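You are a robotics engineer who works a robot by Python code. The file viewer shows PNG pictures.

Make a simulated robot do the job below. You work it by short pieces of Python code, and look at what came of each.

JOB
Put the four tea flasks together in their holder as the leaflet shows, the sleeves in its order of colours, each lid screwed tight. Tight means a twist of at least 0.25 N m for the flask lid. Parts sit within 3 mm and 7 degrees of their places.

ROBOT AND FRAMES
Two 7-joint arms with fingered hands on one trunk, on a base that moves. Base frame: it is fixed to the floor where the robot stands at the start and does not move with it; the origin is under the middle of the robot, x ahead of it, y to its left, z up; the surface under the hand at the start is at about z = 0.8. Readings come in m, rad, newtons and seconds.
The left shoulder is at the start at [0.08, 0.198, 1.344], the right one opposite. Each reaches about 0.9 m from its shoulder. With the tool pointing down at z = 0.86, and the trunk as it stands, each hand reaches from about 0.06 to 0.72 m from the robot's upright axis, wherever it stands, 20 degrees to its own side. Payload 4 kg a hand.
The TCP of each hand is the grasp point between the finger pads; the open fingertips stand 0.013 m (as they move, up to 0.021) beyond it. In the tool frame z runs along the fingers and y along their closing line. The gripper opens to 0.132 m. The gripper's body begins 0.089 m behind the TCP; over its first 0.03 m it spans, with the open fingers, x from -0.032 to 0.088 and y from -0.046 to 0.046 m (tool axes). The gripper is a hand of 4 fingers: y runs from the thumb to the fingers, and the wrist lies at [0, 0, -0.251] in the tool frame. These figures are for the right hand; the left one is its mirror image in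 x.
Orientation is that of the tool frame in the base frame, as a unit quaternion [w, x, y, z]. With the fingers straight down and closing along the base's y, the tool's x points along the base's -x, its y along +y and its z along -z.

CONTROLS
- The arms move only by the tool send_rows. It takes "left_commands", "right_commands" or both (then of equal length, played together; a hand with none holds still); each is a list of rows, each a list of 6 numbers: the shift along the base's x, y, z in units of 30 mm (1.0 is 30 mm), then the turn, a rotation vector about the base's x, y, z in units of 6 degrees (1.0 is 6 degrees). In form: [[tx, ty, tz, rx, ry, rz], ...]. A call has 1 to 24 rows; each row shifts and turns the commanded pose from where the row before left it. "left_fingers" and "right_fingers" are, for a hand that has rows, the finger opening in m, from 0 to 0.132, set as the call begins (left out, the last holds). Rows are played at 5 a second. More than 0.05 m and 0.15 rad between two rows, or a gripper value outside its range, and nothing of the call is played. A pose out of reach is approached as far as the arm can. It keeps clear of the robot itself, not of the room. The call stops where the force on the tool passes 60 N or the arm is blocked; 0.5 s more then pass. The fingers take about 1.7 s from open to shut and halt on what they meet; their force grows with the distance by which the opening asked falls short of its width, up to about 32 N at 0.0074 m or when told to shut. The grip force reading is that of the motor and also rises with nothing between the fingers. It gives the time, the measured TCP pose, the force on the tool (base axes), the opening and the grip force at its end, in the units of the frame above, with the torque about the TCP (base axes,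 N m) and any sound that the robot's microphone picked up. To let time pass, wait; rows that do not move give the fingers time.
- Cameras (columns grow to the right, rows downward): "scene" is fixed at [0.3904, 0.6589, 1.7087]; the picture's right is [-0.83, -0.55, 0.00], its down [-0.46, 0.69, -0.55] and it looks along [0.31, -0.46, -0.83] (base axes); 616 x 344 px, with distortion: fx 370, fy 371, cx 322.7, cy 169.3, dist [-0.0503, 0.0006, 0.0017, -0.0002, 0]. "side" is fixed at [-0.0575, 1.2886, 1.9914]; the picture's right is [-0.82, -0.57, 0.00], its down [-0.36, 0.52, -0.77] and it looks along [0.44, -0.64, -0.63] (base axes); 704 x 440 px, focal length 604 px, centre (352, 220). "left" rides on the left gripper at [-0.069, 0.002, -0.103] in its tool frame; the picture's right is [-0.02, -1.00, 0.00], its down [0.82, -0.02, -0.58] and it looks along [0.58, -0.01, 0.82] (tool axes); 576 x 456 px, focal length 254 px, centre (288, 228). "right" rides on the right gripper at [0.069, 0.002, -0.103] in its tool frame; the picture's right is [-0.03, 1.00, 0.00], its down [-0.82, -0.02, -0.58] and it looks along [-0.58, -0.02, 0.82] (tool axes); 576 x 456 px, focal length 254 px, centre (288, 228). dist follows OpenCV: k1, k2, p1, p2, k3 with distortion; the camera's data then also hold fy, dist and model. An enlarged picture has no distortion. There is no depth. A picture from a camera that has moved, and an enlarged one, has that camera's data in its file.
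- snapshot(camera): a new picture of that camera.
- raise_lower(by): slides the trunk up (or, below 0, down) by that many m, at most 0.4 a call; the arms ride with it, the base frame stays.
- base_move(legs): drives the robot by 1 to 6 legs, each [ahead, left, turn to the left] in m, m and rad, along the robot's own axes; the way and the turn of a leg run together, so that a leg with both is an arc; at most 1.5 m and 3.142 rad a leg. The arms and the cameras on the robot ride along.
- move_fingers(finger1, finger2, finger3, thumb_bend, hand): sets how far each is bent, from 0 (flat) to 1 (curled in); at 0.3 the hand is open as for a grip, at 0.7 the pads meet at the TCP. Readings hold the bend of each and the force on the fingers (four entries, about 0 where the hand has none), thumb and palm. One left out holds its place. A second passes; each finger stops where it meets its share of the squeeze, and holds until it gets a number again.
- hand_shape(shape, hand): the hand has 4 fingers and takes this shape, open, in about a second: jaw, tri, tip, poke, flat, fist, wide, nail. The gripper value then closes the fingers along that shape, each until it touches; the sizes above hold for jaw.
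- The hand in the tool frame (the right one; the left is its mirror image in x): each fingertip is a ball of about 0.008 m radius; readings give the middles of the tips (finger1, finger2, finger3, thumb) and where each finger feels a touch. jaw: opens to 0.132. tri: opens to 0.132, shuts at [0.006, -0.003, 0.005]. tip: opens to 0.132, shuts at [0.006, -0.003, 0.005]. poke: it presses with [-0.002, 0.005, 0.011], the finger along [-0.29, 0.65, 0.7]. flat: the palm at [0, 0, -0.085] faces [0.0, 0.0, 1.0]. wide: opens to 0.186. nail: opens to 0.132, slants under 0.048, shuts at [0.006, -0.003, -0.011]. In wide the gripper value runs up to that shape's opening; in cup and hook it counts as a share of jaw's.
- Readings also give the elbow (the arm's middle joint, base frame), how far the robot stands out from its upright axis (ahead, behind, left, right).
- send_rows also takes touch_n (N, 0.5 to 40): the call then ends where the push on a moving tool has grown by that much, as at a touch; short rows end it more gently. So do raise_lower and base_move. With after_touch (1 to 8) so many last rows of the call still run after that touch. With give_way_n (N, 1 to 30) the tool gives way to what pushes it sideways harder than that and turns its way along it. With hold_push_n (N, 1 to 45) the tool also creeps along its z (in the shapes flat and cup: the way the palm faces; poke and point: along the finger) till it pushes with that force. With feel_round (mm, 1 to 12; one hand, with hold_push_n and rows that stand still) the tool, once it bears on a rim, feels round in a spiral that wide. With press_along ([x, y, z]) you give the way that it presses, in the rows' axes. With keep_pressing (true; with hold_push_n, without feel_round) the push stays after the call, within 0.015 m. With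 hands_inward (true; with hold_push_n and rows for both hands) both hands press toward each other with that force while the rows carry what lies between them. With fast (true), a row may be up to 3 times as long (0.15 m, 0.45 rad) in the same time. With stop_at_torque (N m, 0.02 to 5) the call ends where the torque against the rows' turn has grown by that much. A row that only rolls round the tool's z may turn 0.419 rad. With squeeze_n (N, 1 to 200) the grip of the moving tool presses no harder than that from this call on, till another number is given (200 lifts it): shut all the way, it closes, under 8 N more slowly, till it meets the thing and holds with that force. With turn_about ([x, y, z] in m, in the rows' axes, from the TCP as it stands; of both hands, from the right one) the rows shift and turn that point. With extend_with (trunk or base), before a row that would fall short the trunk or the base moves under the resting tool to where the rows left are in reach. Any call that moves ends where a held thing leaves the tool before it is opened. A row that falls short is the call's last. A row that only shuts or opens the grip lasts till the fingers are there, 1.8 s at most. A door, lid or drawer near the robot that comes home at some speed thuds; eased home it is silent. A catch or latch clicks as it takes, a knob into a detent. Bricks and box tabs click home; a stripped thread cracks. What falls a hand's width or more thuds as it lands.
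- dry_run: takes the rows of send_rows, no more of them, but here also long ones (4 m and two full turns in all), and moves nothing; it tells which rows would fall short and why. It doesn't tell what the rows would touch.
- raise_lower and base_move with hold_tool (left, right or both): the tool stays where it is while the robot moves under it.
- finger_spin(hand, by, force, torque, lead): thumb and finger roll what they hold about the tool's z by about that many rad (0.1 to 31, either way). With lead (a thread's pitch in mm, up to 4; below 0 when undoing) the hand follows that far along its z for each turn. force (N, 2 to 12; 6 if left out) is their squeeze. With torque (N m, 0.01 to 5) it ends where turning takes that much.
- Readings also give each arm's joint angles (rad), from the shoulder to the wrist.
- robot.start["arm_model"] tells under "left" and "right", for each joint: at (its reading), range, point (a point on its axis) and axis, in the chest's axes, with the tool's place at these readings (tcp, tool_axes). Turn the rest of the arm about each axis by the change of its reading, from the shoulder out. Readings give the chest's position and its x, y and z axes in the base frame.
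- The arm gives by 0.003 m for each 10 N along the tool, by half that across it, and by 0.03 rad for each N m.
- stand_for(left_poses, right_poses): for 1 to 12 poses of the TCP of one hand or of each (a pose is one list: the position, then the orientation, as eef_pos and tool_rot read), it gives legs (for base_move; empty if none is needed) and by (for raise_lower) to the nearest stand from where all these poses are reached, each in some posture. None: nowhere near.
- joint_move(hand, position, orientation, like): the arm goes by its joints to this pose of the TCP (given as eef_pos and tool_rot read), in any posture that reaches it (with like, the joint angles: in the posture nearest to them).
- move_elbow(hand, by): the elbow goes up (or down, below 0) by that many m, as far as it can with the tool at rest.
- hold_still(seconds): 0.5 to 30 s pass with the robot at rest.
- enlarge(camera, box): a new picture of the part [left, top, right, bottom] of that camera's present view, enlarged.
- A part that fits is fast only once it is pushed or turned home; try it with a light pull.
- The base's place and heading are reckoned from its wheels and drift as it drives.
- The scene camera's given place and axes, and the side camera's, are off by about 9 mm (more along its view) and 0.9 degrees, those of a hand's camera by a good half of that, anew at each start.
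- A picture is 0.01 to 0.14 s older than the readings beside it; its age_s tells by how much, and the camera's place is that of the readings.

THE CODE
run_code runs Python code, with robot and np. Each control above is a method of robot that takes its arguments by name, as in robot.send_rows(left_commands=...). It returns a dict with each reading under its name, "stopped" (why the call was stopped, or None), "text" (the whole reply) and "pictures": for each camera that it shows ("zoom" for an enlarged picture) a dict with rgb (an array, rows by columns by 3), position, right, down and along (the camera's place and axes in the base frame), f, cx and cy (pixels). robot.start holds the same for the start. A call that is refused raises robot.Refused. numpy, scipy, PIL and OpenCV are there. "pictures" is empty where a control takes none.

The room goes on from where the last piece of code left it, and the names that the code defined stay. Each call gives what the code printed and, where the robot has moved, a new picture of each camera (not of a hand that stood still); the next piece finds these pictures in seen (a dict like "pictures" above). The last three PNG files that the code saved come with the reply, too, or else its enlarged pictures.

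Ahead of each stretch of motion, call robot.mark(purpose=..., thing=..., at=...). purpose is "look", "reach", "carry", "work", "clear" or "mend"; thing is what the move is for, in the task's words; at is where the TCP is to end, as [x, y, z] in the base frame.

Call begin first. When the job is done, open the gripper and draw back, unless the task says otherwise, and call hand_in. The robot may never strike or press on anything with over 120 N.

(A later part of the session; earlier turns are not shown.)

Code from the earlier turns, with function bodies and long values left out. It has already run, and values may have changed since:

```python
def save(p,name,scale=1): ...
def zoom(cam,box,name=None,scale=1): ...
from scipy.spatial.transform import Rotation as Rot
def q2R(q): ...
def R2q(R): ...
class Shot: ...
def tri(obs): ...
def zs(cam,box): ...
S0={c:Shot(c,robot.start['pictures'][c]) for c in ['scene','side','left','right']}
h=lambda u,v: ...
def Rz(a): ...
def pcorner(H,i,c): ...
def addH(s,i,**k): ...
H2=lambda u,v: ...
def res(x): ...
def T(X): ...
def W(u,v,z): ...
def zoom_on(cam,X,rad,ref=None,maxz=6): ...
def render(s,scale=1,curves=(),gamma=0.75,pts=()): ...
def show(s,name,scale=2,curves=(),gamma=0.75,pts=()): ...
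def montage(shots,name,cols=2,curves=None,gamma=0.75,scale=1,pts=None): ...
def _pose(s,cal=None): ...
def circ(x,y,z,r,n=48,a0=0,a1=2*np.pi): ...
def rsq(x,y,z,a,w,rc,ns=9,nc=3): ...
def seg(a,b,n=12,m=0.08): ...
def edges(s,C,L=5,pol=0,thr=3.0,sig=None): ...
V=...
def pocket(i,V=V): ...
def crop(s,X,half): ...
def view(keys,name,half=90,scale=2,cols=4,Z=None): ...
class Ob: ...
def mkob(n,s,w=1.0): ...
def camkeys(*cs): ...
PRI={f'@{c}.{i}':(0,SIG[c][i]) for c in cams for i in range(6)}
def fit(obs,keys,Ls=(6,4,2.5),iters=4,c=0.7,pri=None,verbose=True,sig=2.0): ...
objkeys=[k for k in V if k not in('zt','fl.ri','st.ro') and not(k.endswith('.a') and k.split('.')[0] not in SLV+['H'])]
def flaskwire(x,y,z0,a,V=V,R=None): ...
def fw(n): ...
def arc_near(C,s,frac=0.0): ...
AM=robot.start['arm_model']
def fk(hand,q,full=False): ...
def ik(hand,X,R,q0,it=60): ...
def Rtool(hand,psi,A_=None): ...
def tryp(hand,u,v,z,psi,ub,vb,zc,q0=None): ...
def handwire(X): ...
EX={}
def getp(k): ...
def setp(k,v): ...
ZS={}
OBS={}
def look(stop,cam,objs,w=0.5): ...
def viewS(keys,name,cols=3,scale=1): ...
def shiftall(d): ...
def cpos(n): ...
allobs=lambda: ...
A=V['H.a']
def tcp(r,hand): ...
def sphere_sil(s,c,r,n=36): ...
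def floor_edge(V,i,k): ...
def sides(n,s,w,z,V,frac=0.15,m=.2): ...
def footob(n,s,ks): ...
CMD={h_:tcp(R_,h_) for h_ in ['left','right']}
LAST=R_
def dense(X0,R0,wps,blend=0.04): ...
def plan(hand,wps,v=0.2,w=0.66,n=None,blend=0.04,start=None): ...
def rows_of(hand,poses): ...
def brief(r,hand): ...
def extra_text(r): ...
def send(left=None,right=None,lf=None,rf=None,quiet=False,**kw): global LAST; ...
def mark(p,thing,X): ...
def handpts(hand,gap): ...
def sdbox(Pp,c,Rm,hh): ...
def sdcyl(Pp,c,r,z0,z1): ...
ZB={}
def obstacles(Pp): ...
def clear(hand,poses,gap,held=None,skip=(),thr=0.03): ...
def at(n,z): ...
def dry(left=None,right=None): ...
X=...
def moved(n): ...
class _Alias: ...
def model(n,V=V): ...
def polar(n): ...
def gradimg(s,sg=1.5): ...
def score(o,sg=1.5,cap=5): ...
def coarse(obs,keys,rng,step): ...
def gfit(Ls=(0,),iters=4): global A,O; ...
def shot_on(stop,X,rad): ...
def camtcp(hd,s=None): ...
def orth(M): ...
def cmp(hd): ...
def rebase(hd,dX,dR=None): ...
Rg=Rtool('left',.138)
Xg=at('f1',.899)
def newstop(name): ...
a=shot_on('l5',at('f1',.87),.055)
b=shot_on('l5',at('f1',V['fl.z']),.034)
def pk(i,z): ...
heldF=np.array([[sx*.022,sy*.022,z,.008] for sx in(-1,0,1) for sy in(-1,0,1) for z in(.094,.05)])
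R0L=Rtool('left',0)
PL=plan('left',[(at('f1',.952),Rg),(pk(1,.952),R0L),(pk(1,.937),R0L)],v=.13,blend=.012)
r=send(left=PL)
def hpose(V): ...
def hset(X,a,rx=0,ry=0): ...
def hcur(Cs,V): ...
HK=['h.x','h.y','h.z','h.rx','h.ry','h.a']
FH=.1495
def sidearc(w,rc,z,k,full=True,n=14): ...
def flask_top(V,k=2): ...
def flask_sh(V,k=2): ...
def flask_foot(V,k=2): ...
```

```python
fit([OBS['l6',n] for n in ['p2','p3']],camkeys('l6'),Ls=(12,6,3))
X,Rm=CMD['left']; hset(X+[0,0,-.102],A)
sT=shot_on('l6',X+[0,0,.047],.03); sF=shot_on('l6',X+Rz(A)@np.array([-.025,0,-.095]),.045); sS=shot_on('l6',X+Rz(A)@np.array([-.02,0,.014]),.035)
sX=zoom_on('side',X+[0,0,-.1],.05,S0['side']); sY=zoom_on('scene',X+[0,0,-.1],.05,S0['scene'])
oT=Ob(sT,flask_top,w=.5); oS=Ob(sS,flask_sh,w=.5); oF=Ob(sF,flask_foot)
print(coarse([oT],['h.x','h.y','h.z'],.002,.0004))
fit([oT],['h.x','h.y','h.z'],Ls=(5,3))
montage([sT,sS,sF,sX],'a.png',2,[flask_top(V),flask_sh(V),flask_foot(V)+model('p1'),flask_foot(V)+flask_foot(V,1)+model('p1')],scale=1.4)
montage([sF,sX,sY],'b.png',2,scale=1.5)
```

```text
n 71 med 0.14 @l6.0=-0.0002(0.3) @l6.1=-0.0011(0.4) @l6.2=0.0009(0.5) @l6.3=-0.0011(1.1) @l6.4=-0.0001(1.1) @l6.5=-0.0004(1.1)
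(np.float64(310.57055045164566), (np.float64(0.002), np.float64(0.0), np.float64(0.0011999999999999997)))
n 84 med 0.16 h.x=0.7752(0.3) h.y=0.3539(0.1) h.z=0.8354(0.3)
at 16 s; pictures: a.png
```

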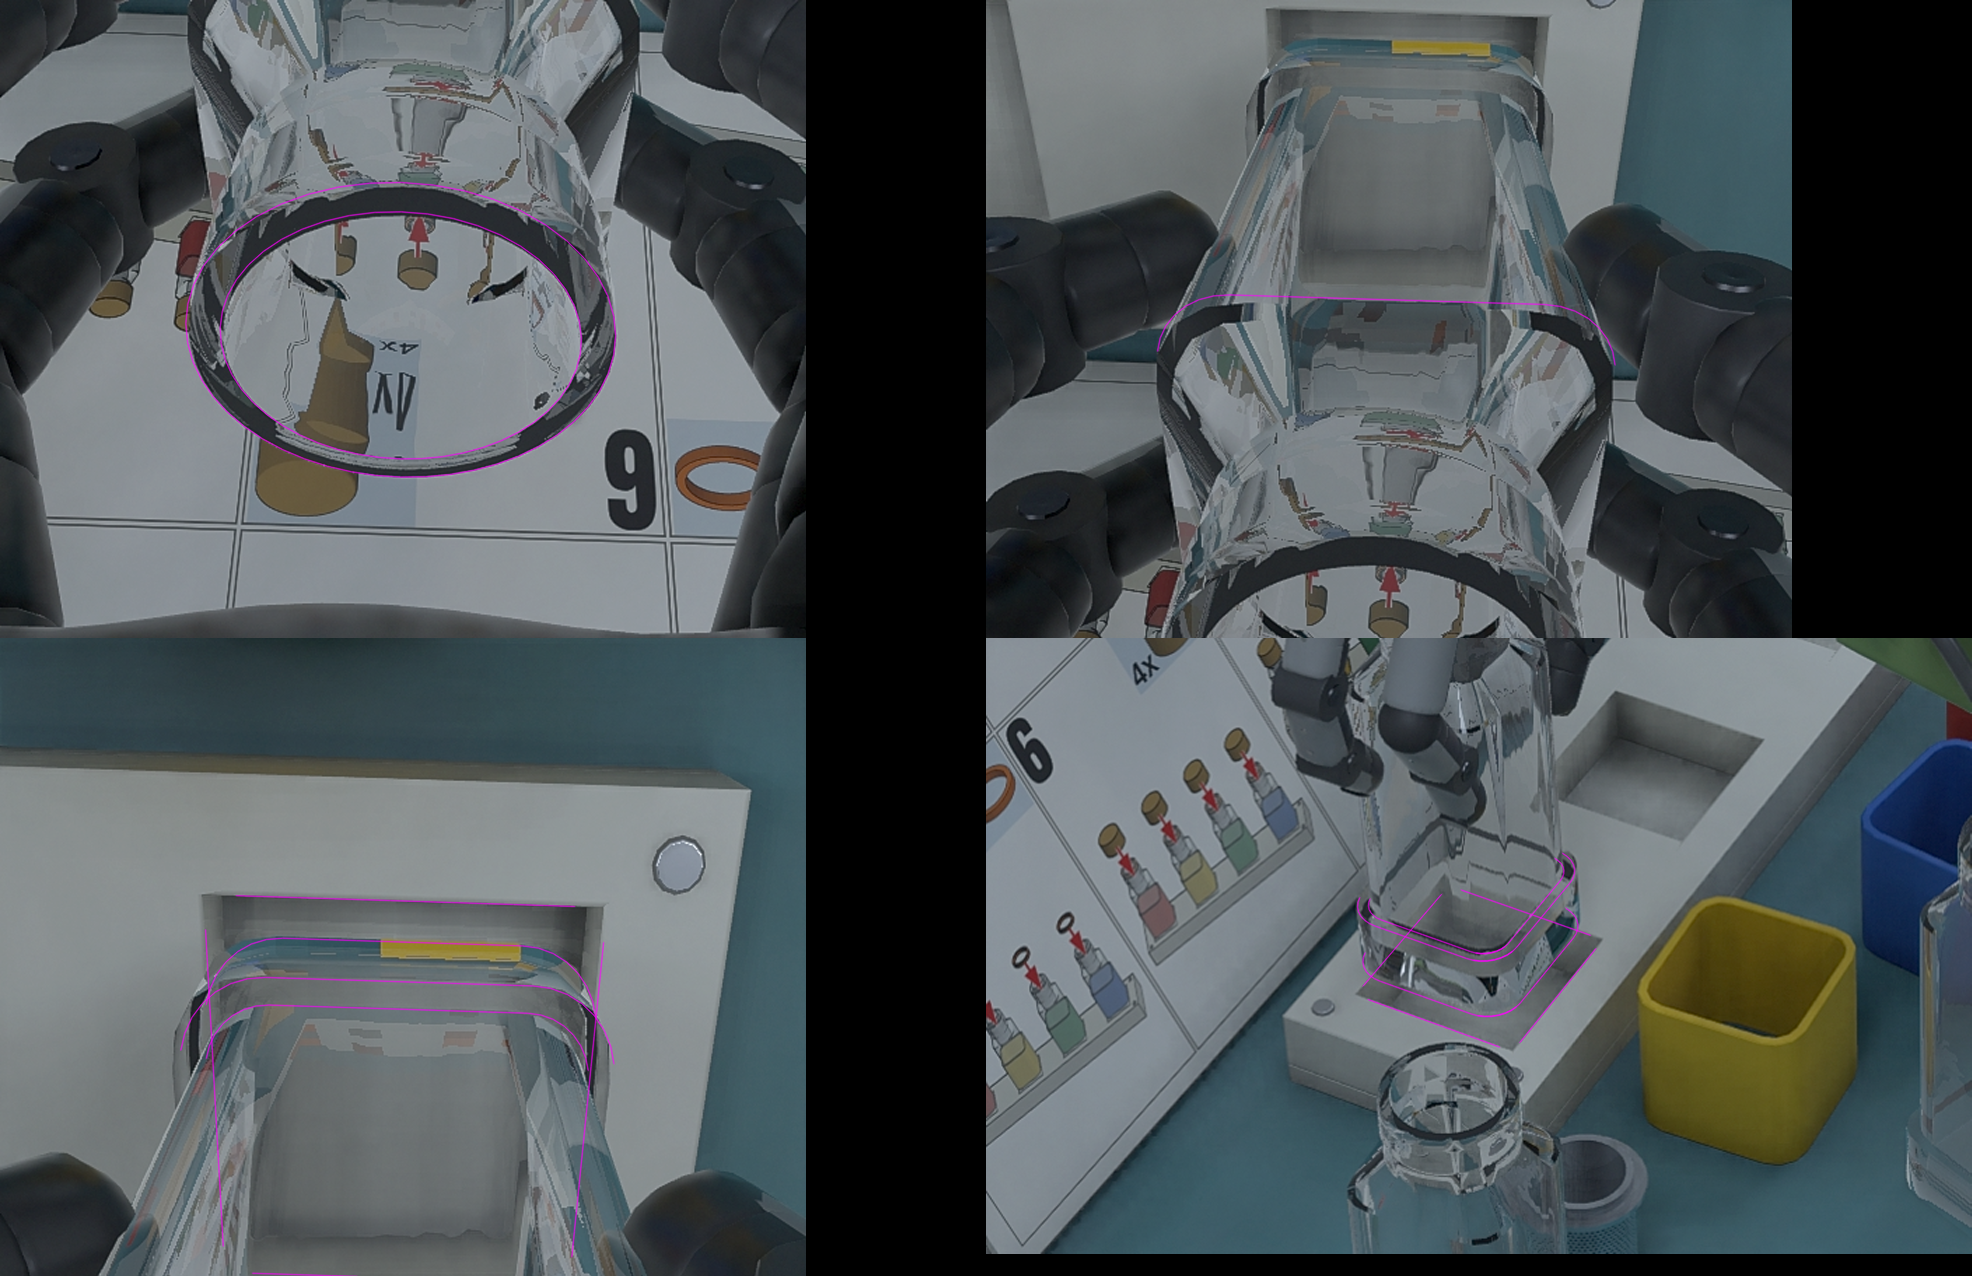

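```python
V['fl.hs']=.117
def flask_foot(V,k=2):
    w=V['fl.wf']; Rk=Rz((k-2)*np.pi/2)
    lat=[seg([-.018,sg*w/2,V['fl.hf']],[-.002,sg*w/2,V['fl.hf']],n=10,m=0)@Rk.T for sg in(-1,1)]
    return hcur([sidearc(w,V['fl.rf'],V['fl.c'],k),sidearc(w,V['fl.rf'],V['fl.hf'],k),sidearc(V['fl.wb'],V['fl.rb'],V['fl.hf'],k)]+lat,V)
def flask_side(V):
    return hcur([sidearc(V['fl.wf'],V['fl.rf'],z,k,False) for z in (V['fl.c'],V['fl.hf']) for k in(1,2)],V)
oF=Ob(sF,flask_foot); oX=Ob(sX,flask_side); oP=mkob('p1',sF); oP.fn=lambda V:[c for c in [model('p1',V)[1],model('p1',V)[0][8:],model('p1',V)[2][:4]]]; oP.pols=None
fit([OBS['l6','p2'],OBS['l6','p3'],oP],camkeys('l6'),Ls=(4,3))
V['h.y']-=.001; V['h.rx']=-.007
fit([oT,oS,oF],HK,Ls=(8,5,3))
def hrep(i):
    X,Rm=hpose(V); print('foot vs pocket mm',np.round(Rz(-A)@(X-pk(i,V['H.z']))*1000,2),'tilt/yaw mrad',np.round(np.array([V['h.rx'],V['h.ry'],(V['h.a']-A+np.pi/4)%(np.pi/2)-np.pi/4])*1000,1))
hrep(1)
montage([sT,sS,sF,sX],'a.png',2,[flask_top(V),flask_sh(V),flask_foot(V)+oP.fn(V),flask_side(V)+model('p1')],scale=1.4,pts=[oT.pts(),oS.pts(),oF.pts(),[]])
```

```text
n 91 med 0.19 @l6.0=-0.0002(0.3) @l6.1=-0.0009(0.3) @l6.2=0.0011(0.4) @l6.3=-0.0010(1.1) @l6.4=-0.0001(1.1) @l6.5=-0.0006(0.8)
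n 224 med 0.27 h.x=0.7751(0.1) h.y=0.3529(0.1) h.z=0.8353(0.2) h.rx=-0.0084(1.1) h.ry=0.0059(1.2) h.a=0.1497(5.1)
foot vs pocket mm [ 2.74 -1.13  8.38] tilt/yaw mrad [-8.4  5.9 -1.2]
at 16 s; pictures: a.png
```

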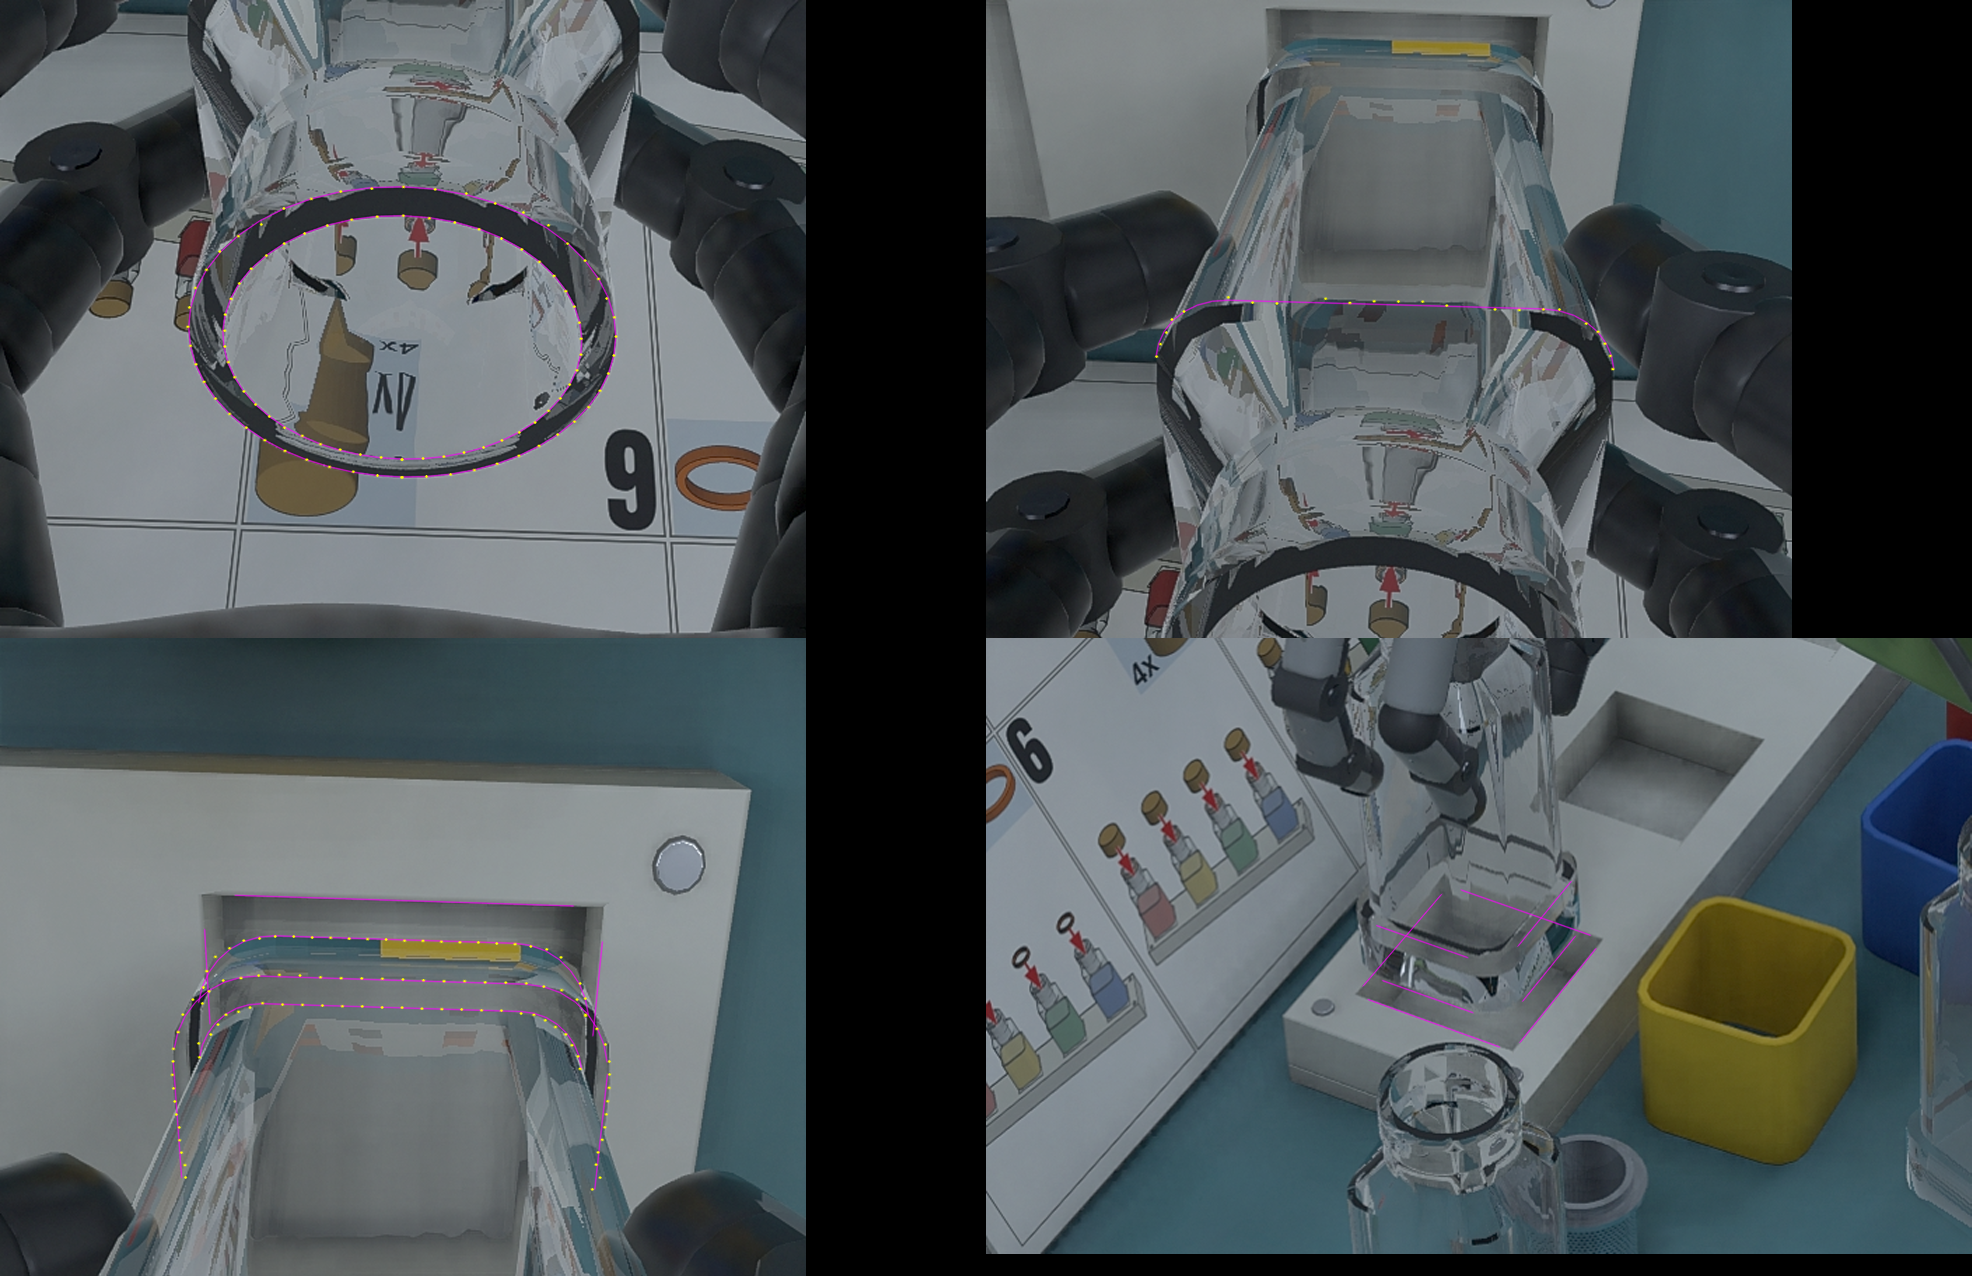

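```python
def corrected(hd,Xt,a=None):
    X,Rm=hpose(V); a=V['h.a']+(-((V['h.a']-A+np.pi/4)%(np.pi/2)-np.pi/4) if a is None else a-V['h.a'])
    D=Rz(a)@Rm.T; Xc,Rc=CMD[hd]
    return Xt+D@(Xc-X),D@Rc
def pose_moved(hd,old):
    """carry the held part's pose along with the command"""
    X,Rm=hpose(V); D=CMD[hd][1]@old[1].T; Xn=CMD[hd][0]+D@(X-old[0]); Rn=D@Rm
    a=np.arctan2(Rn[1,0],Rn[0,0]); t=Rz(-A)@Rot.from_matrix(Rn@Rz(-a)).as_rotvec(); hset(Xn,a,t[0],t[1])
NS=[10]
def stopname(hd): NS[0]+=1; return hd[0]+str(NS[0])
def meas_flask(hd,i,refs,k=2,pic=True,rough=False):
    st_=stopname(hd); look(st_,hd,refs); X,Rm=hpose(V); dn=Rm@Rz(k*np.pi/2)[:,0]
    sT=shot_on(st_,X+Rm@[0,0,FH],.03); sF=shot_on(st_,X+.025*dn+[0,0,.007],.045); sS=shot_on(st_,X+Rm@[0,0,.117]+.02*dn,.035)
    oP=Ob(sF,lambda V:[model(f'p{i}',V)[1],model(f'p{i}',V)[0][9:],model(f'p{i}',V)[2][:3]])
    ro=[OBS[st_,n] for n in refs if (st_,n) in OBS]+[oP]
    fit(ro,camkeys(st_),Ls=(12,6,3),verbose=False)
    oT=Ob(sT,flask_top,w=.5); oS=Ob(sS,lambda V:flask_sh(V,k),w=.3); oF=Ob(sF,lambda V:flask_foot(V,k))
    coarse([oT],['h.x','h.y','h.z'],.003 if rough else .0016,.0004)
    fit([oT],['h.x','h.y','h.z'],Ls=(5,3),verbose=False)
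    # swing about the rim
    top=hpose(V)[0]+hpose(V)[1]@[0,0,FH]; best=(-1,None); rx0,ry0=V['h.rx'],V['h.ry']
    g_=np.arange(-.03,.0301,.002) if rough else np.arange(-.012,.0121,.002)
    for a_ in g_:
        for b_ in g_:
            V['h.rx'],V['h.ry']=rx0+a_,ry0+b_; V['h.x'],V['h.y'],V['h.z']=top-hpose(V)[1]@[0,0,FH]
            sc_=score(oF)
            if sc_>best[0]: best=(sc_,[V[q] for q in HK])
    for q,v in zip(HK,best[1]): V[q]=v
    fit([oT,oS,oF],HK,Ls=(6,4,3),verbose=False)
    print('res',[np.median(np.abs(o.res())).round(2) for o in ro+[oT,oS,oF]],'extra',np.round(EX[st_]*1000,1)); hrep(i)
    if pic: montage([sT,sF],'a.png',2,[flask_top(V),flask_foot(V,k)+oP.fn(V)],scale=1.3,pts=[[],oF.pts()])
    return st_
old=CMD['left']; tg=corrected('left',pk(1,V['H.z']+.002))
mark('carry','tea flask',tg[0]-[0,0,.024])
r=send(left=plan('left',[tg],n=2)); cmp('left'); pose_moved('left',old)
meas_flask('left',1,['p2','p3'])
```

```text
left t=16.3 T=[-0.0017  0.1712  0.9314] err(mm,table)=[ 1.6 -0.7  0.8] rot(mrad)=[-4.  8. -2.] F=[ 0.5  0.2 -2.2] M=[ 0.01 -0.03 -0.01] gap=0.0463 grip=20.1 ff=[17.3, 17.8, 18.1, 0.1, 16.8, 0.0] q=[-0.23 -0.46  1.36  1.01  0.96 -2.47 -0.38] chestz=1.3409 stopped=None
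   cam-tcp err [ 1.1 -0.5  0.5] rot [-3.  6. -2.]
res [np.float64(0.24), np.float64(0.23), np.float64(0.15), np.float64(0.1), np.float64(0.45), np.float64(0.53)] extra [ 0.4 -0.1  1.  -0.7 -0.6  0.5]
foot vs pocket mm [-0.43  0.26  2.49] tilt/yaw mrad [ 1.6 -1.9  2.2]
at 16 s; pictures: scene, left, side, a.png
```

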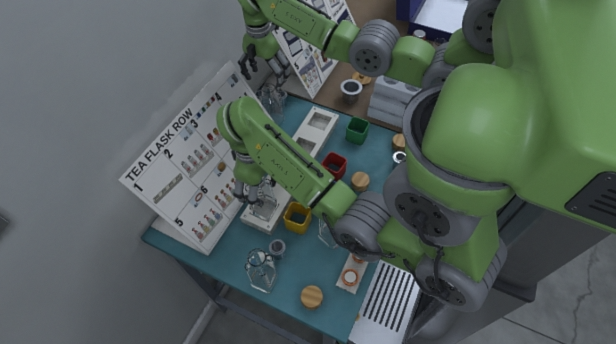

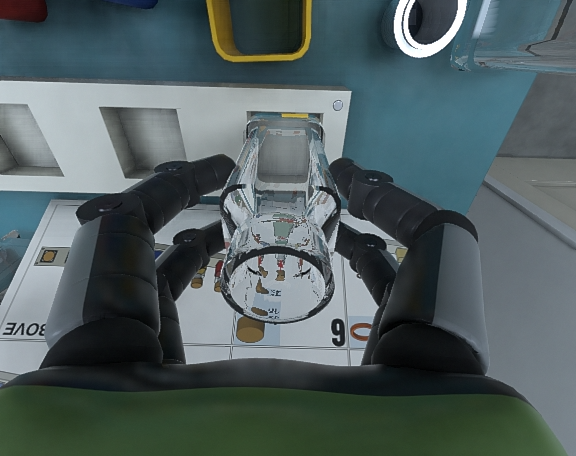

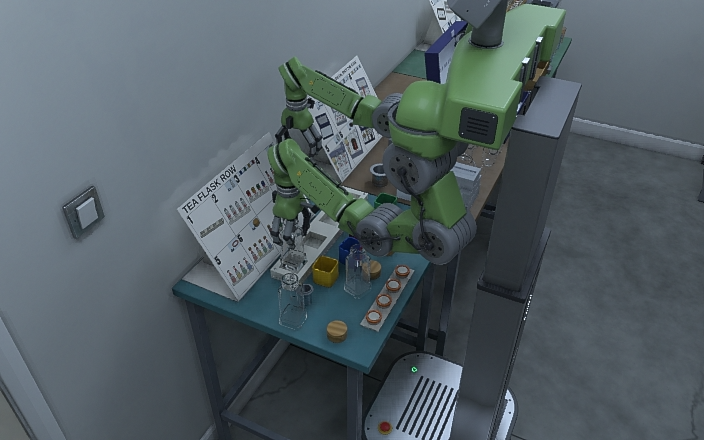

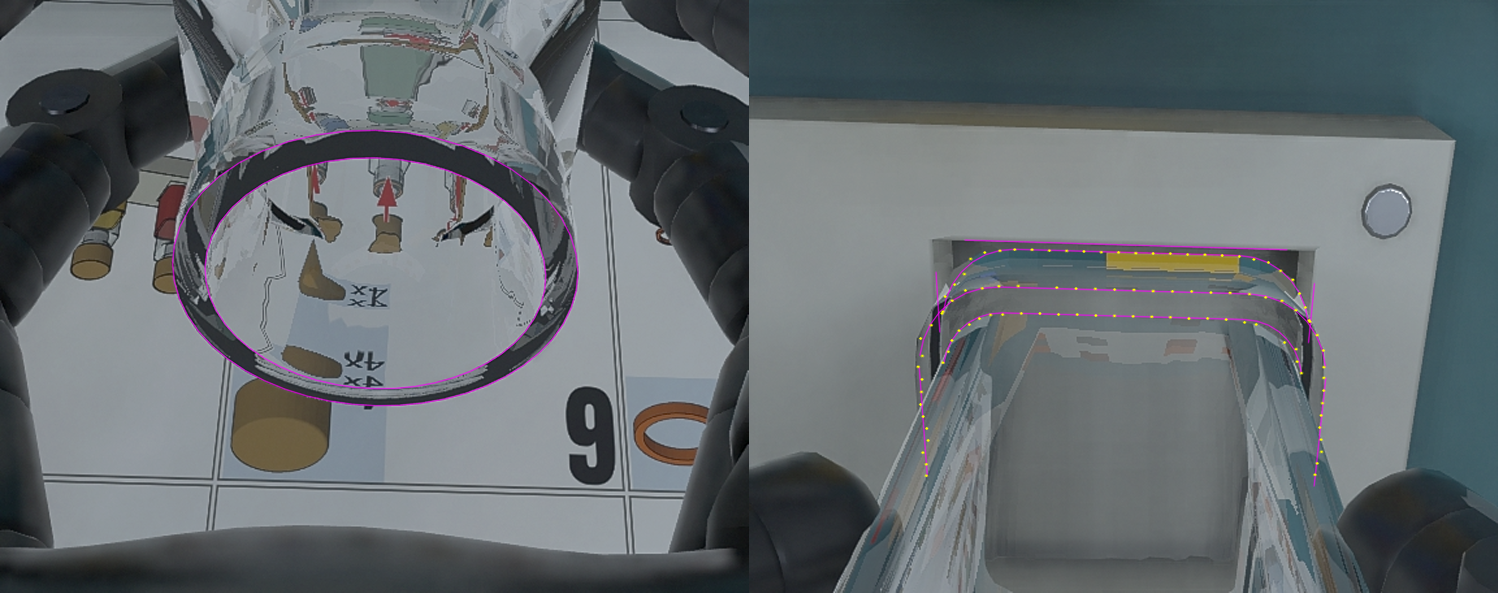

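```python
def down(hd,first,depth,step=.005,**kw):
    X,Rm=first; n=int(np.ceil(depth/step))
    return send(**{hd:[first]+[(X-[0,0,depth*(j+1)/n],Rm) for j in range(n)]},**kw)
z_before=np.mean([LAST['left_eef_pos'][2],camtcp('left')[0][2]])
tg=corrected('left',pk(1,V['H.z']+.0015))
r=down('left',tg,.027,touch_n=5); cmp('left'); print(z_before-r['left_eef_pos'][2])
```

```text
left t=18.5 T=[-0.0018  0.1702  0.9066] err(mm,table)=[ 0.9 -1.6  4. ] rot(mrad)=[-3.  4.  2.] F=[-0.   1.  -0.7] M=[ 0.04 -0.05 -0.01] gap=0.0463 grip=20.0 ff=[17.3, 17.9, 18.4, 0.1, 17.3, 0.0] q=[-0.23 -0.44  1.28  1.03  0.9  -2.39 -0.44] chestz=1.3409 stopped=stopped in row 7 (left hand): the force on the tool changed by as much as was asked; the commanded pose now lies on the row's line, as far along as the tool got
   cam-tcp err [ 1.6 -0.   4. ] rot [-4.  4.  1.]
0.024638269826032566
at 18 s; pictures: scene, left, side
```

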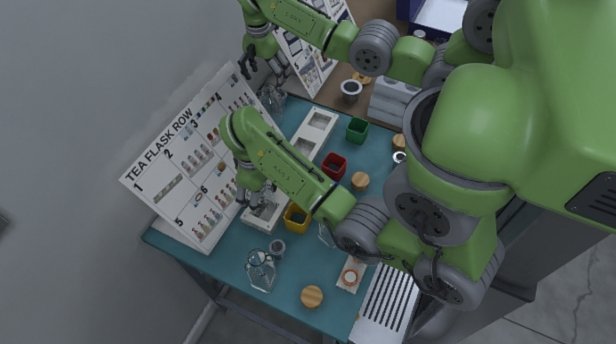

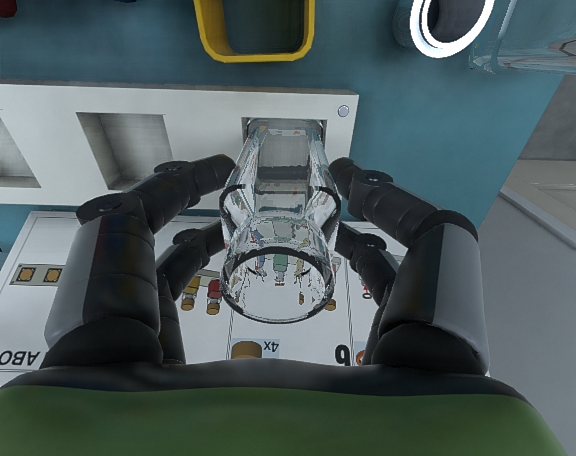

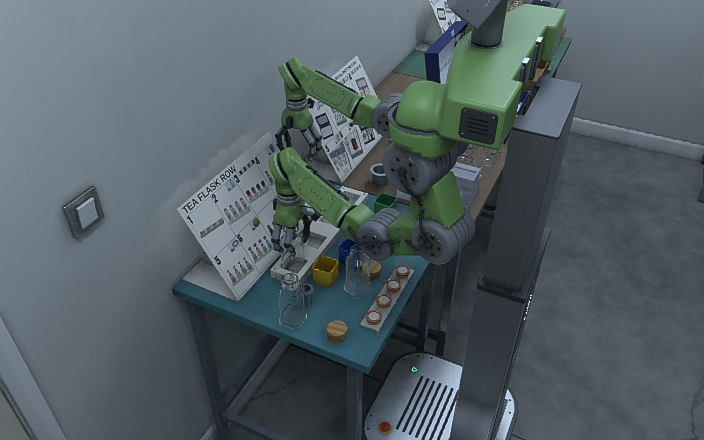

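```python
def setz(hd,dz=0.0):
    X,Rm=CMD[hd]; z=np.mean([LAST[hd+'_eef_pos'][2],camtcp(hd)[0][2]]); CMD[hd]=(np.array([X[0],X[1],z+dz]),Rm)
setz('left',-.0005)
def release(hd,gap,thing,**kw):
    mark('clear',thing,CMD[hd][0]); return send(**{hd:[CMD[hd]],hd[0]+'f':gap},quiet=True,**kw)
def seated(n,i,z0,a=None):
    moved(n); V[n+'.x'],V[n+'.y']=pocket(i)[:2]; V[n+'.a']=A if a is None else a; ZB[n]=z0
    for sfx in('.x','.y','.a'):
        if n+sfx in objkeys: objkeys.remove(n+sfx)
seated('f1',1,V['H.zf'])
release('left',.08,'tea flask')
X=CMD['left'][0]; Rg=Rtool('left',V['f2.a']-A)
PL=plan('left',[(np.r_[X[:2],1.0],R0L),(at('f2',.995),Rg),(at('f2',.975),Rg)],v=.2,blend=.018)
clear('left',PL,.08)
mark('reach','tea flask',at('f2',.9))
r=send(left=PL); cmp('left')
```

```text
clear left 9 rows {'f1': (0.0106, 1), 'f2': (0.0245, 9)}
left t=21.6 T=[-0.0686  0.2919  0.9998] err(mm,table)=[ 21.  -36.   24.8] rot(mrad)=[-10.   2. -11.] F=[ 0.2  0.2 -0.4] M=[-0.03  0.02  0.  ] gap=0.0794 grip=0.0 ff=[0.0, 0.0, 0.0, 0.1, 0.0, 0.1] q=[ 0.12 -0.86  1.67  1.24  1.29 -2.84 -0.36] chestz=1.3404 stopped=None
   cam-tcp err [ 21.7 -37.6  23.4] rot [ -8.   1. -14.]
at 22 s; pictures: scene, left, side
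```

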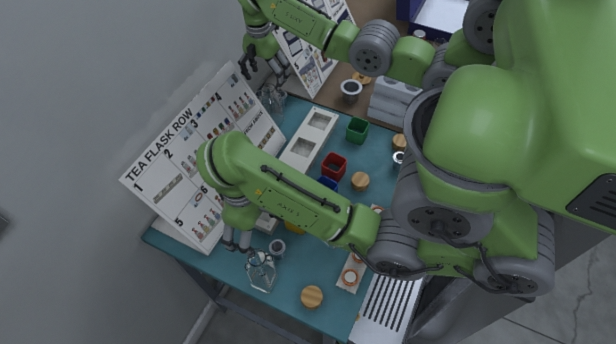

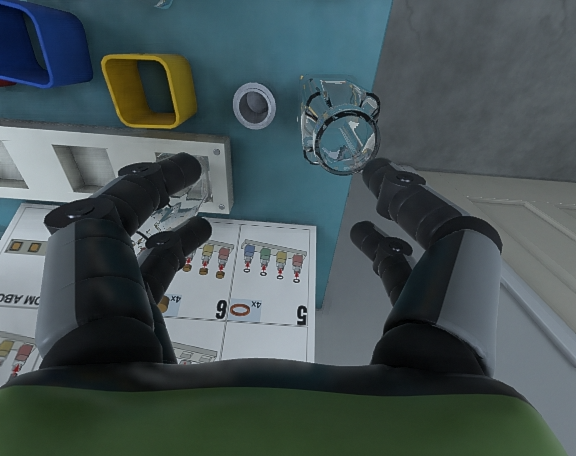

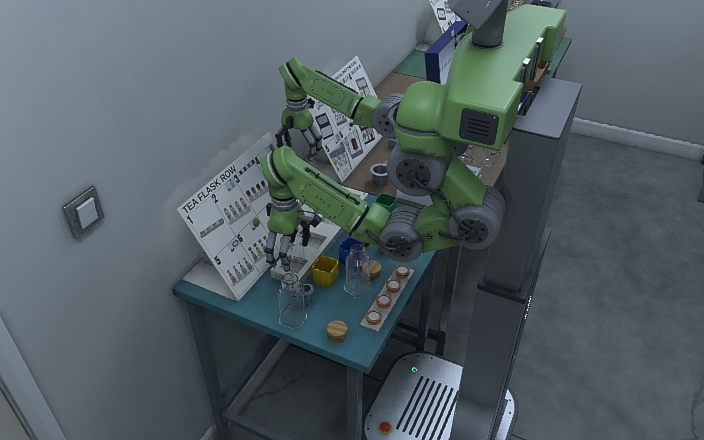

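```python
print(r['text']); print([k for k in r]); print(np.array([T(p[0]) for p in PL]))
```

```text
t: 21.6
left_eef_pos: [0.6863, 0.4623, 0.9998]
left_tool_rot: [0.005, 0.995, 0.098, -0.001]
left_contact_force: [0.2, 0.2, -0.4]
left_wrist_torque: [-0.03, 0.02, 0.0]
left_finger_gap: 0.0794
left_grip_force: 0.0
left_shape: jaw
left_bend: [0.46, 0.46, 0.46, 0.47]
left_finger forces: [0.0, 0.0, 0.0, 0.1, 0.0, 0.1]
left_fingertips: [[-0.0173, 0.0481, 0.005], [0.0178, 0.048, 0.0043], [0.0184, -0.0482, 0.0046], [-0.0195, -0.0487, 0.0062]]
left_joint angles: [0.117, -0.859, 1.674, 1.239, 1.286, -2.84, -0.363]
left_elbow: [0.4092, 0.3873, 1.1383]
left hand out of reach, approached as far as the arm can: row 7 (row 7: the arm would meet the robot's body; short by 0.01 m and 0.0 rad)
right_eef_pos: [0.959, 0.081, 0.9962]
right_tool_rot: [0.001, 0.758, -0.652, -0.002]
right_contact_force: [0.3, -0.2, 0.4]
right_wrist_torque: [0.01, 0.01, 0.0]
right_finger_gap: 0.0801
right_grip_force: 0.1
right_shape: jaw
right_bend: [0.46, 0.46, 0.46, 0.47]
right_finger forces: [0.1, 0.0, 0.1, 0.0, 0.0, 0.0]
right_fingertips: [[0.0178, 0.0476, 0.0052], [-0.0177, 0.0483, 0.0056], [-0.0178, -0.0481, 0.0053], [0.018, -0.0477, 0.0055]]
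right_joint angles: [-0.023, 0.271, 1.148, 0.466, 2.222, 2.414, -0.895]
right_elbow: [0.6622, 0.026, 1.1882]
left joints allow a turn about the tool's z of: [2.618, -3.316]
trunk travel left (down, up): [-0.75, 0.09]
robot x, y, heading: [0.3403, 0.1697, 0.153]
stands out: [0.672, 0.275, 0.305, 0.28]
chest position: [0.3427, 0.1746, 1.3404]
chest axes: [[0.9886, 0.1504, -0.0018], [-0.1504, 0.9886, -0.0003], [0.0018, 0.0005, 1.0]]
['stopped', 'text', 't', 'left_eef_pos', 'left_tool_rot', 'left_contact_force', 'left_wrist_torque', 'left_finger_gap', 'left_grip_force', 'left_shape', 'left_bend', 'left_finger forces', 'left_fingertips', 'left_joint angles', 'left_elbow', 'left hand out of reach, approached as far as the arm can', 'right_eef_pos', 'right_tool_rot', 'right_contact_force', 'right_wrist_torque', 'right_finger_gap', 'right_grip_force', 'right_shape', 'right_bend', 'right_finger forces', 'right_fingertips', 'right_joint angles', 'right_elbow', "left joints allow a turn about the tool's z of", 'trunk travel left (down, up)', 'robot x, y, heading', 'stands out', 'chest position', 'chest axes', 'pictures']
[[-0.0027  0.1718  0.9243]
 [-0.0027  0.1718  0.9572]
 [-0.004   0.1742  0.9932]
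 [-0.0208  0.2042  0.999 ]
 [-0.0385  0.2361  0.9979]
 [-0.0563  0.2679  0.9969]
 [-0.074   0.2998  0.9959]
 [-0.0881  0.3251  0.989 ]
 [-0.0897  0.3279  0.975 ]]
at 22 s; pictures: none, as the robot has not moved
```

```python
CH=np.array(r['chest position']); CA=np.array(r['chest axes']).T
def feas(hand,X,Rm,zc,j2min=-0.8):
    """best joint margin over the arm's redundancy"""
    c=np.r_[CH[:2],zc]; Xc=CA.T@(X-c); Rc=CA.T@Rm; lo,hi=np.array(AM[hand]['range']).T; lo=lo.copy(); lo[1]=j2min
    q0=np.array(LAST[hand+'_joint angles']); q,e=ik(hand,Xc,Rc,q0); best=(-9,q)
    if e>1e-3: return -e*10-1,q
    for sgn in (1,-1):
        qq=q.copy()
        for _ in range(25):
            m=np.minimum(qq-lo,hi-qq)[[1,2,3,5]].min()
            if m>best[0]: best=(m,qq.copy())
            x,Rt,p,a=fk(hand,qq,True); J=np.r_[np.cross(a,x-p).T,a.T]; nv=np.linalg.svd(J)[2][-1]; nv*=np.sign(nv[2])*sgn
            qq,e=ik(hand,Xc,Rc,qq+.08*nv,10)
            if e>1e-3: break
    return best
tilt=lambda Rm,deg: Rot.from_rotvec(Rz(A)@np.array([0,-np.radians(deg),0])).as_matrix()@Rm
TS=[('left','f2',.995,0,0),('left','f3',.995,0,0),('left','yellow',1.02,0,0),('left','r1',.83,0,0),('left','r2',.83,0,0),('left','r3',.83,0,0),('left','r1',.9,0,0),('left','lA',.83,0,0),
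('right','f3',.995,0,0),('right','green',1.02,0,0),('right','sB',.85,0,0),('right','sB',.92,0,0),('right','lD',.83,0,0),('right','r4',.83,0,0),('right','sD',.85,0,9),('right','sC',.85,0,0),('right','f4',.9,1.45,0)]
for hd,n,z,psi,tl in TS:
    print(hd,n,z,[np.round(feas(hd,at(n,z),tilt(Rtool(hd,psi),tl),zc)[0],2) for zc in (1.34,1.37,1.40,1.425)])
for hd,i in [('left',1),('left',2),('right',3),('right',4)]:
    print(hd,i,[np.round(feas(hd,pk(i,1.025),Rtool(hd,0),zc)[0],2) for zc in (1.34,1.37,1.40,1.425)])
```

```text
left f2 0.995 [np.float64(-0.1), np.float64(0.0), np.float64(0.09), np.float64(0.16)]
left f3 0.995 [np.float64(-1.12), np.float64(-0.28), np.float64(-0.11), np.float64(0.03)]
left yellow 1.02 [np.float64(-1.14), np.float64(-0.06), np.float64(0.04), np.float64(0.11)]
left r1 0.83 [np.float64(0.05), np.float64(0.09), np.float64(0.16), np.float64(0.17)]
left r2 0.83 [np.float64(0.11), np.float64(0.15), np.float64(0.21), np.float64(0.25)]
left r3 0.83 [np.float64(0.25), np.float64(0.28), np.float64(0.33), np.float64(0.33)]
left r1 0.9 [np.float64(-0.09), np.float64(-0.01), np.float64(0.03), np.float64(0.07)]
left lA 0.83 [np.float64(0.24), np.float64(0.28), np.float64(0.33), np.float64(0.33)]
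right f3 0.995 [np.float64(0.05), np.float64(0.17), np.float64(0.24), np.float64(0.3)]
right green 1.02 [np.float64(-1.12), np.float64(-0.25), np.float64(-0.11), np.float64(0.0)]
right sB 0.85 [np.float64(0.02), np.float64(0.07), np.float64(0.11), np.float64(0.17)]
right sB 0.92 [np.float64(-0.13), np.float64(-0.06), np.float64(0.0), np.float64(0.03)]
right lD 0.83 [np.float64(0.14), np.float64(0.2), np.float64(0.24), np.float64(0.27)]
right r4 0.83 [np.float64(0.34), np.float64(0.38), np.float64(0.41), np.float64(0.42)]
right sD 0.85 [np.float64(0.71), np.float64(0.63), np.float64(0.51), np.float64(0.37)]
right sC 0.85 [np.float64(0.8), np.float64(0.72), np.float64(0.66), np.float64(0.58)]
right f4 0.9 [np.float64(0.65), np.float64(0.73), np.float64(0.8), np.float64(0.78)]
left 1 [np.float64(0.0), np.float64(0.1), np.float64(0.22), np.float64(0.31)]
left 2 [np.float64(0.09), np.float64(0.19), np.float64(0.29), np.float64(0.38)]
right 3 [np.float64(-1.01), np.float64(0.11), np.float64(0.22), np.float64(0.32)]
right 4 [np.float64(-1.04), np.float64(0.08), np.float64(0.22), np.float64(0.31)]
at 22 s; pictures: none, as the robot has not moved
```

```python
def extra_text(r):
    std=('eef_pos','tool_rot','contact_force','wrist_torque','finger_gap','grip_force','_shape','_bend','finger forces','fingertips','joint angles','_elbow','trunk travel','robot x, y','stands out','chest ','joints allow')
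    t=[l for l in r['text'].split('\n') if l.strip() and not l.startswith('t:') and not any(k in l.split(':')[0] for k in std)]
    if t: print('   >>',' | '.join(t))
def sync(hd):
    X1,R1=tcp(LAST,hd); X2,R2=camtcp(hd); CMD[hd]=((X1+X2)/2,orth(R1+R2))
mark('reach','tea flask',at('f2',.9))
r=robot.raise_lower(by=0.08,hold_tool='both'); LAST=r; extra_text(r)
for hd in ['left','right']: brief(r,hd); cmp(hd); sync(hd)
```

```text
>> right hand out of reach, approached as far as the arm can: row 1
left t=23.4 T=[-0.0681  0.2902  0.9963] err(mm,table)=[ 21.6 -37.7  21.3] rot(mrad)=[ -6.   4. -11.] F=[ 0.6 -0.1  0.3] M=[ 0.01  0.01 -0.02] gap=0.0794 grip=0.2 ff=[0.0, 0.0, 0.0, 0.1, 0.0, 0.0] q=[ 0.11 -0.84  1.64  1.25  1.28 -2.83 -0.37] chestz=1.3432 stopped=None
   cam-tcp err [ 22.7 -37.4  21.7] rot [ -6.   4. -15.]
right t=23.4 T=[ 0.1451 -0.1255  0.9949] err(mm,table)=[ 0.8  0.4 -1.6] rot(mrad)=[ 0. -0. -0.] F=[-0.1 -0.2  0.6] M=[ 0.    0.   -0.01] gap=0.0801 grip=0.1 ff=[0.0, 0.0, 0.0, 0.1, 0.0, 0.1] q=[-0.02  0.26  1.17  0.44  2.25  2.38 -0.87] chestz=1.3432 stopped=None
   cam-tcp err [ 0.1  0.3 -2.4] rot [-1.  1. -1.]
at 23 s; pictures: scene, side
```

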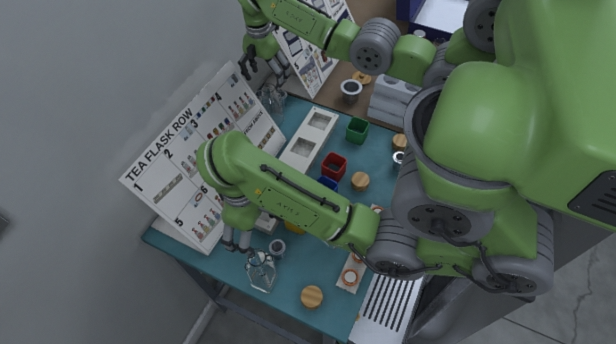

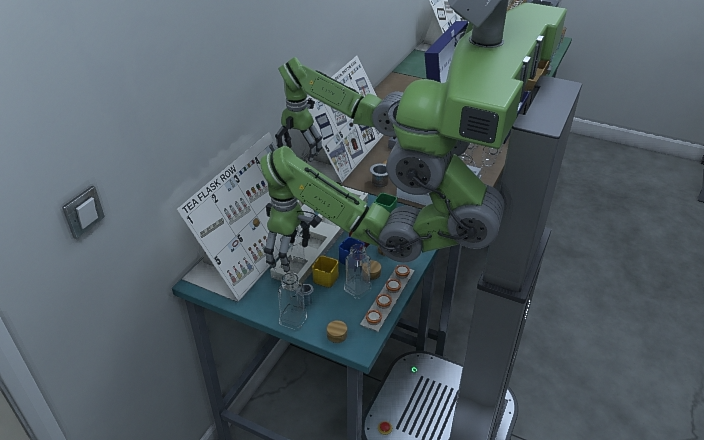

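```python
print(r['text'])
r=robot.raise_lower(by=0.078); LAST=r; extra_text(r)
for hd in ['left','right']: brief(r,hd); cmp(hd); sync(hd)
print(r['trunk travel left (down, up)'])
```

```text
t: 23.4
left_eef_pos: [0.6871, 0.4607, 0.9963]
left_tool_rot: [0.003, 0.995, 0.098, -0.002]
left_contact_force: [0.6, 0.0, 0.3]
left_wrist_torque: [0.01, 0.01, -0.02]
left_finger_gap: 0.0794
left_grip_force: 0.2
left_shape: jaw
left_bend: [0.46, 0.46, 0.46, 0.47]
left_finger forces: [0.0, 0.0, 0.0, 0.1, 0.0, 0.0]
left_fingertips: [[-0.0173, 0.0481, 0.005], [0.0178, 0.048, 0.0043], [0.0184, -0.0482, 0.0046], [-0.0195, -0.0487, 0.0062]]
left_joint angles: [0.113, -0.843, 1.644, 1.25, 1.276, -2.834, -0.368]
left_elbow: [0.4064, 0.3865, 1.1378]
right_eef_pos: [0.9604, 0.0817, 0.9949]
right_tool_rot: [0.001, 0.758, -0.652, -0.001]
right_contact_force: [-0.1, -0.2, 0.6]
right_wrist_torque: [0.0, 0.0, -0.01]
right_finger_gap: 0.0801
right_grip_force: 0.1
right_shape: jaw
right_bend: [0.46, 0.46, 0.46, 0.47]
right_finger forces: [0.0, 0.0, 0.0, 0.1, 0.0, 0.1]
right_fingertips: [[0.0178, 0.0476, 0.0052], [-0.0177, 0.0483, 0.0056], [-0.0178, -0.0481, 0.0053], [0.018, -0.0477, 0.0055]]
right_joint angles: [-0.023, 0.264, 1.168, 0.435, 2.248, 2.375, -0.867]
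right_elbow: [0.6637, 0.0292, 1.1938]
right hand out of reach, approached as far as the arm can: row 1
trunk travel left (down, up): [-0.753, 0.087]
robot x, y, heading: [0.3402, 0.1697, 0.153]
stands out: [0.673, 0.275, 0.305, 0.28]
chest position: [0.3426, 0.174, 1.3432]
chest axes: [[0.9886, 0.1505, -0.0021], [-0.1505, 0.9886, -0.0001], [0.0021, 0.0004, 1.0]]
left t=24.9 T=[-0.0678  0.2898  1.0741] err(mm,table)=[-0.3 -0.6 77.6] rot(mrad)=[-0. -2.  2.] F=[ 1.1  0.3 -0.1] M=[ 0.01 -0.01 -0.01] gap=0.0794 grip=0.0 ff=[0.1, 0.0, 0.1, 0.0, 0.0, 0.0] q=[ 0.11 -0.85  1.66  1.24  1.26 -2.82 -0.38] chestz=1.4197 stopped=None
   cam-tcp err [ 0.3 -0.  77.4] rot [ 1. -1. -0.]
right t=24.9 T=[ 0.1446 -0.1261  1.0712] err(mm,table)=[-0.2 -0.5 76.7] rot(mrad)=[2. 1. 1.] F=[-0.6  0.1 -0.7] M=[0.   0.   0.02] gap=0.0801 grip=0.0 ff=[0.0, 0.0, 0.0, 0.0, 0.0, 0.1] q=[-0.02  0.26  1.18  0.41  2.26  2.37 -0.86] chestz=1.4197 stopped=None
   cam-tcp err [-0.  -0.5 77. ] rot [ 0. -0.  0.]
[-0.831, 0.009]
at 25 s; pictures: scene, right, left, side
```

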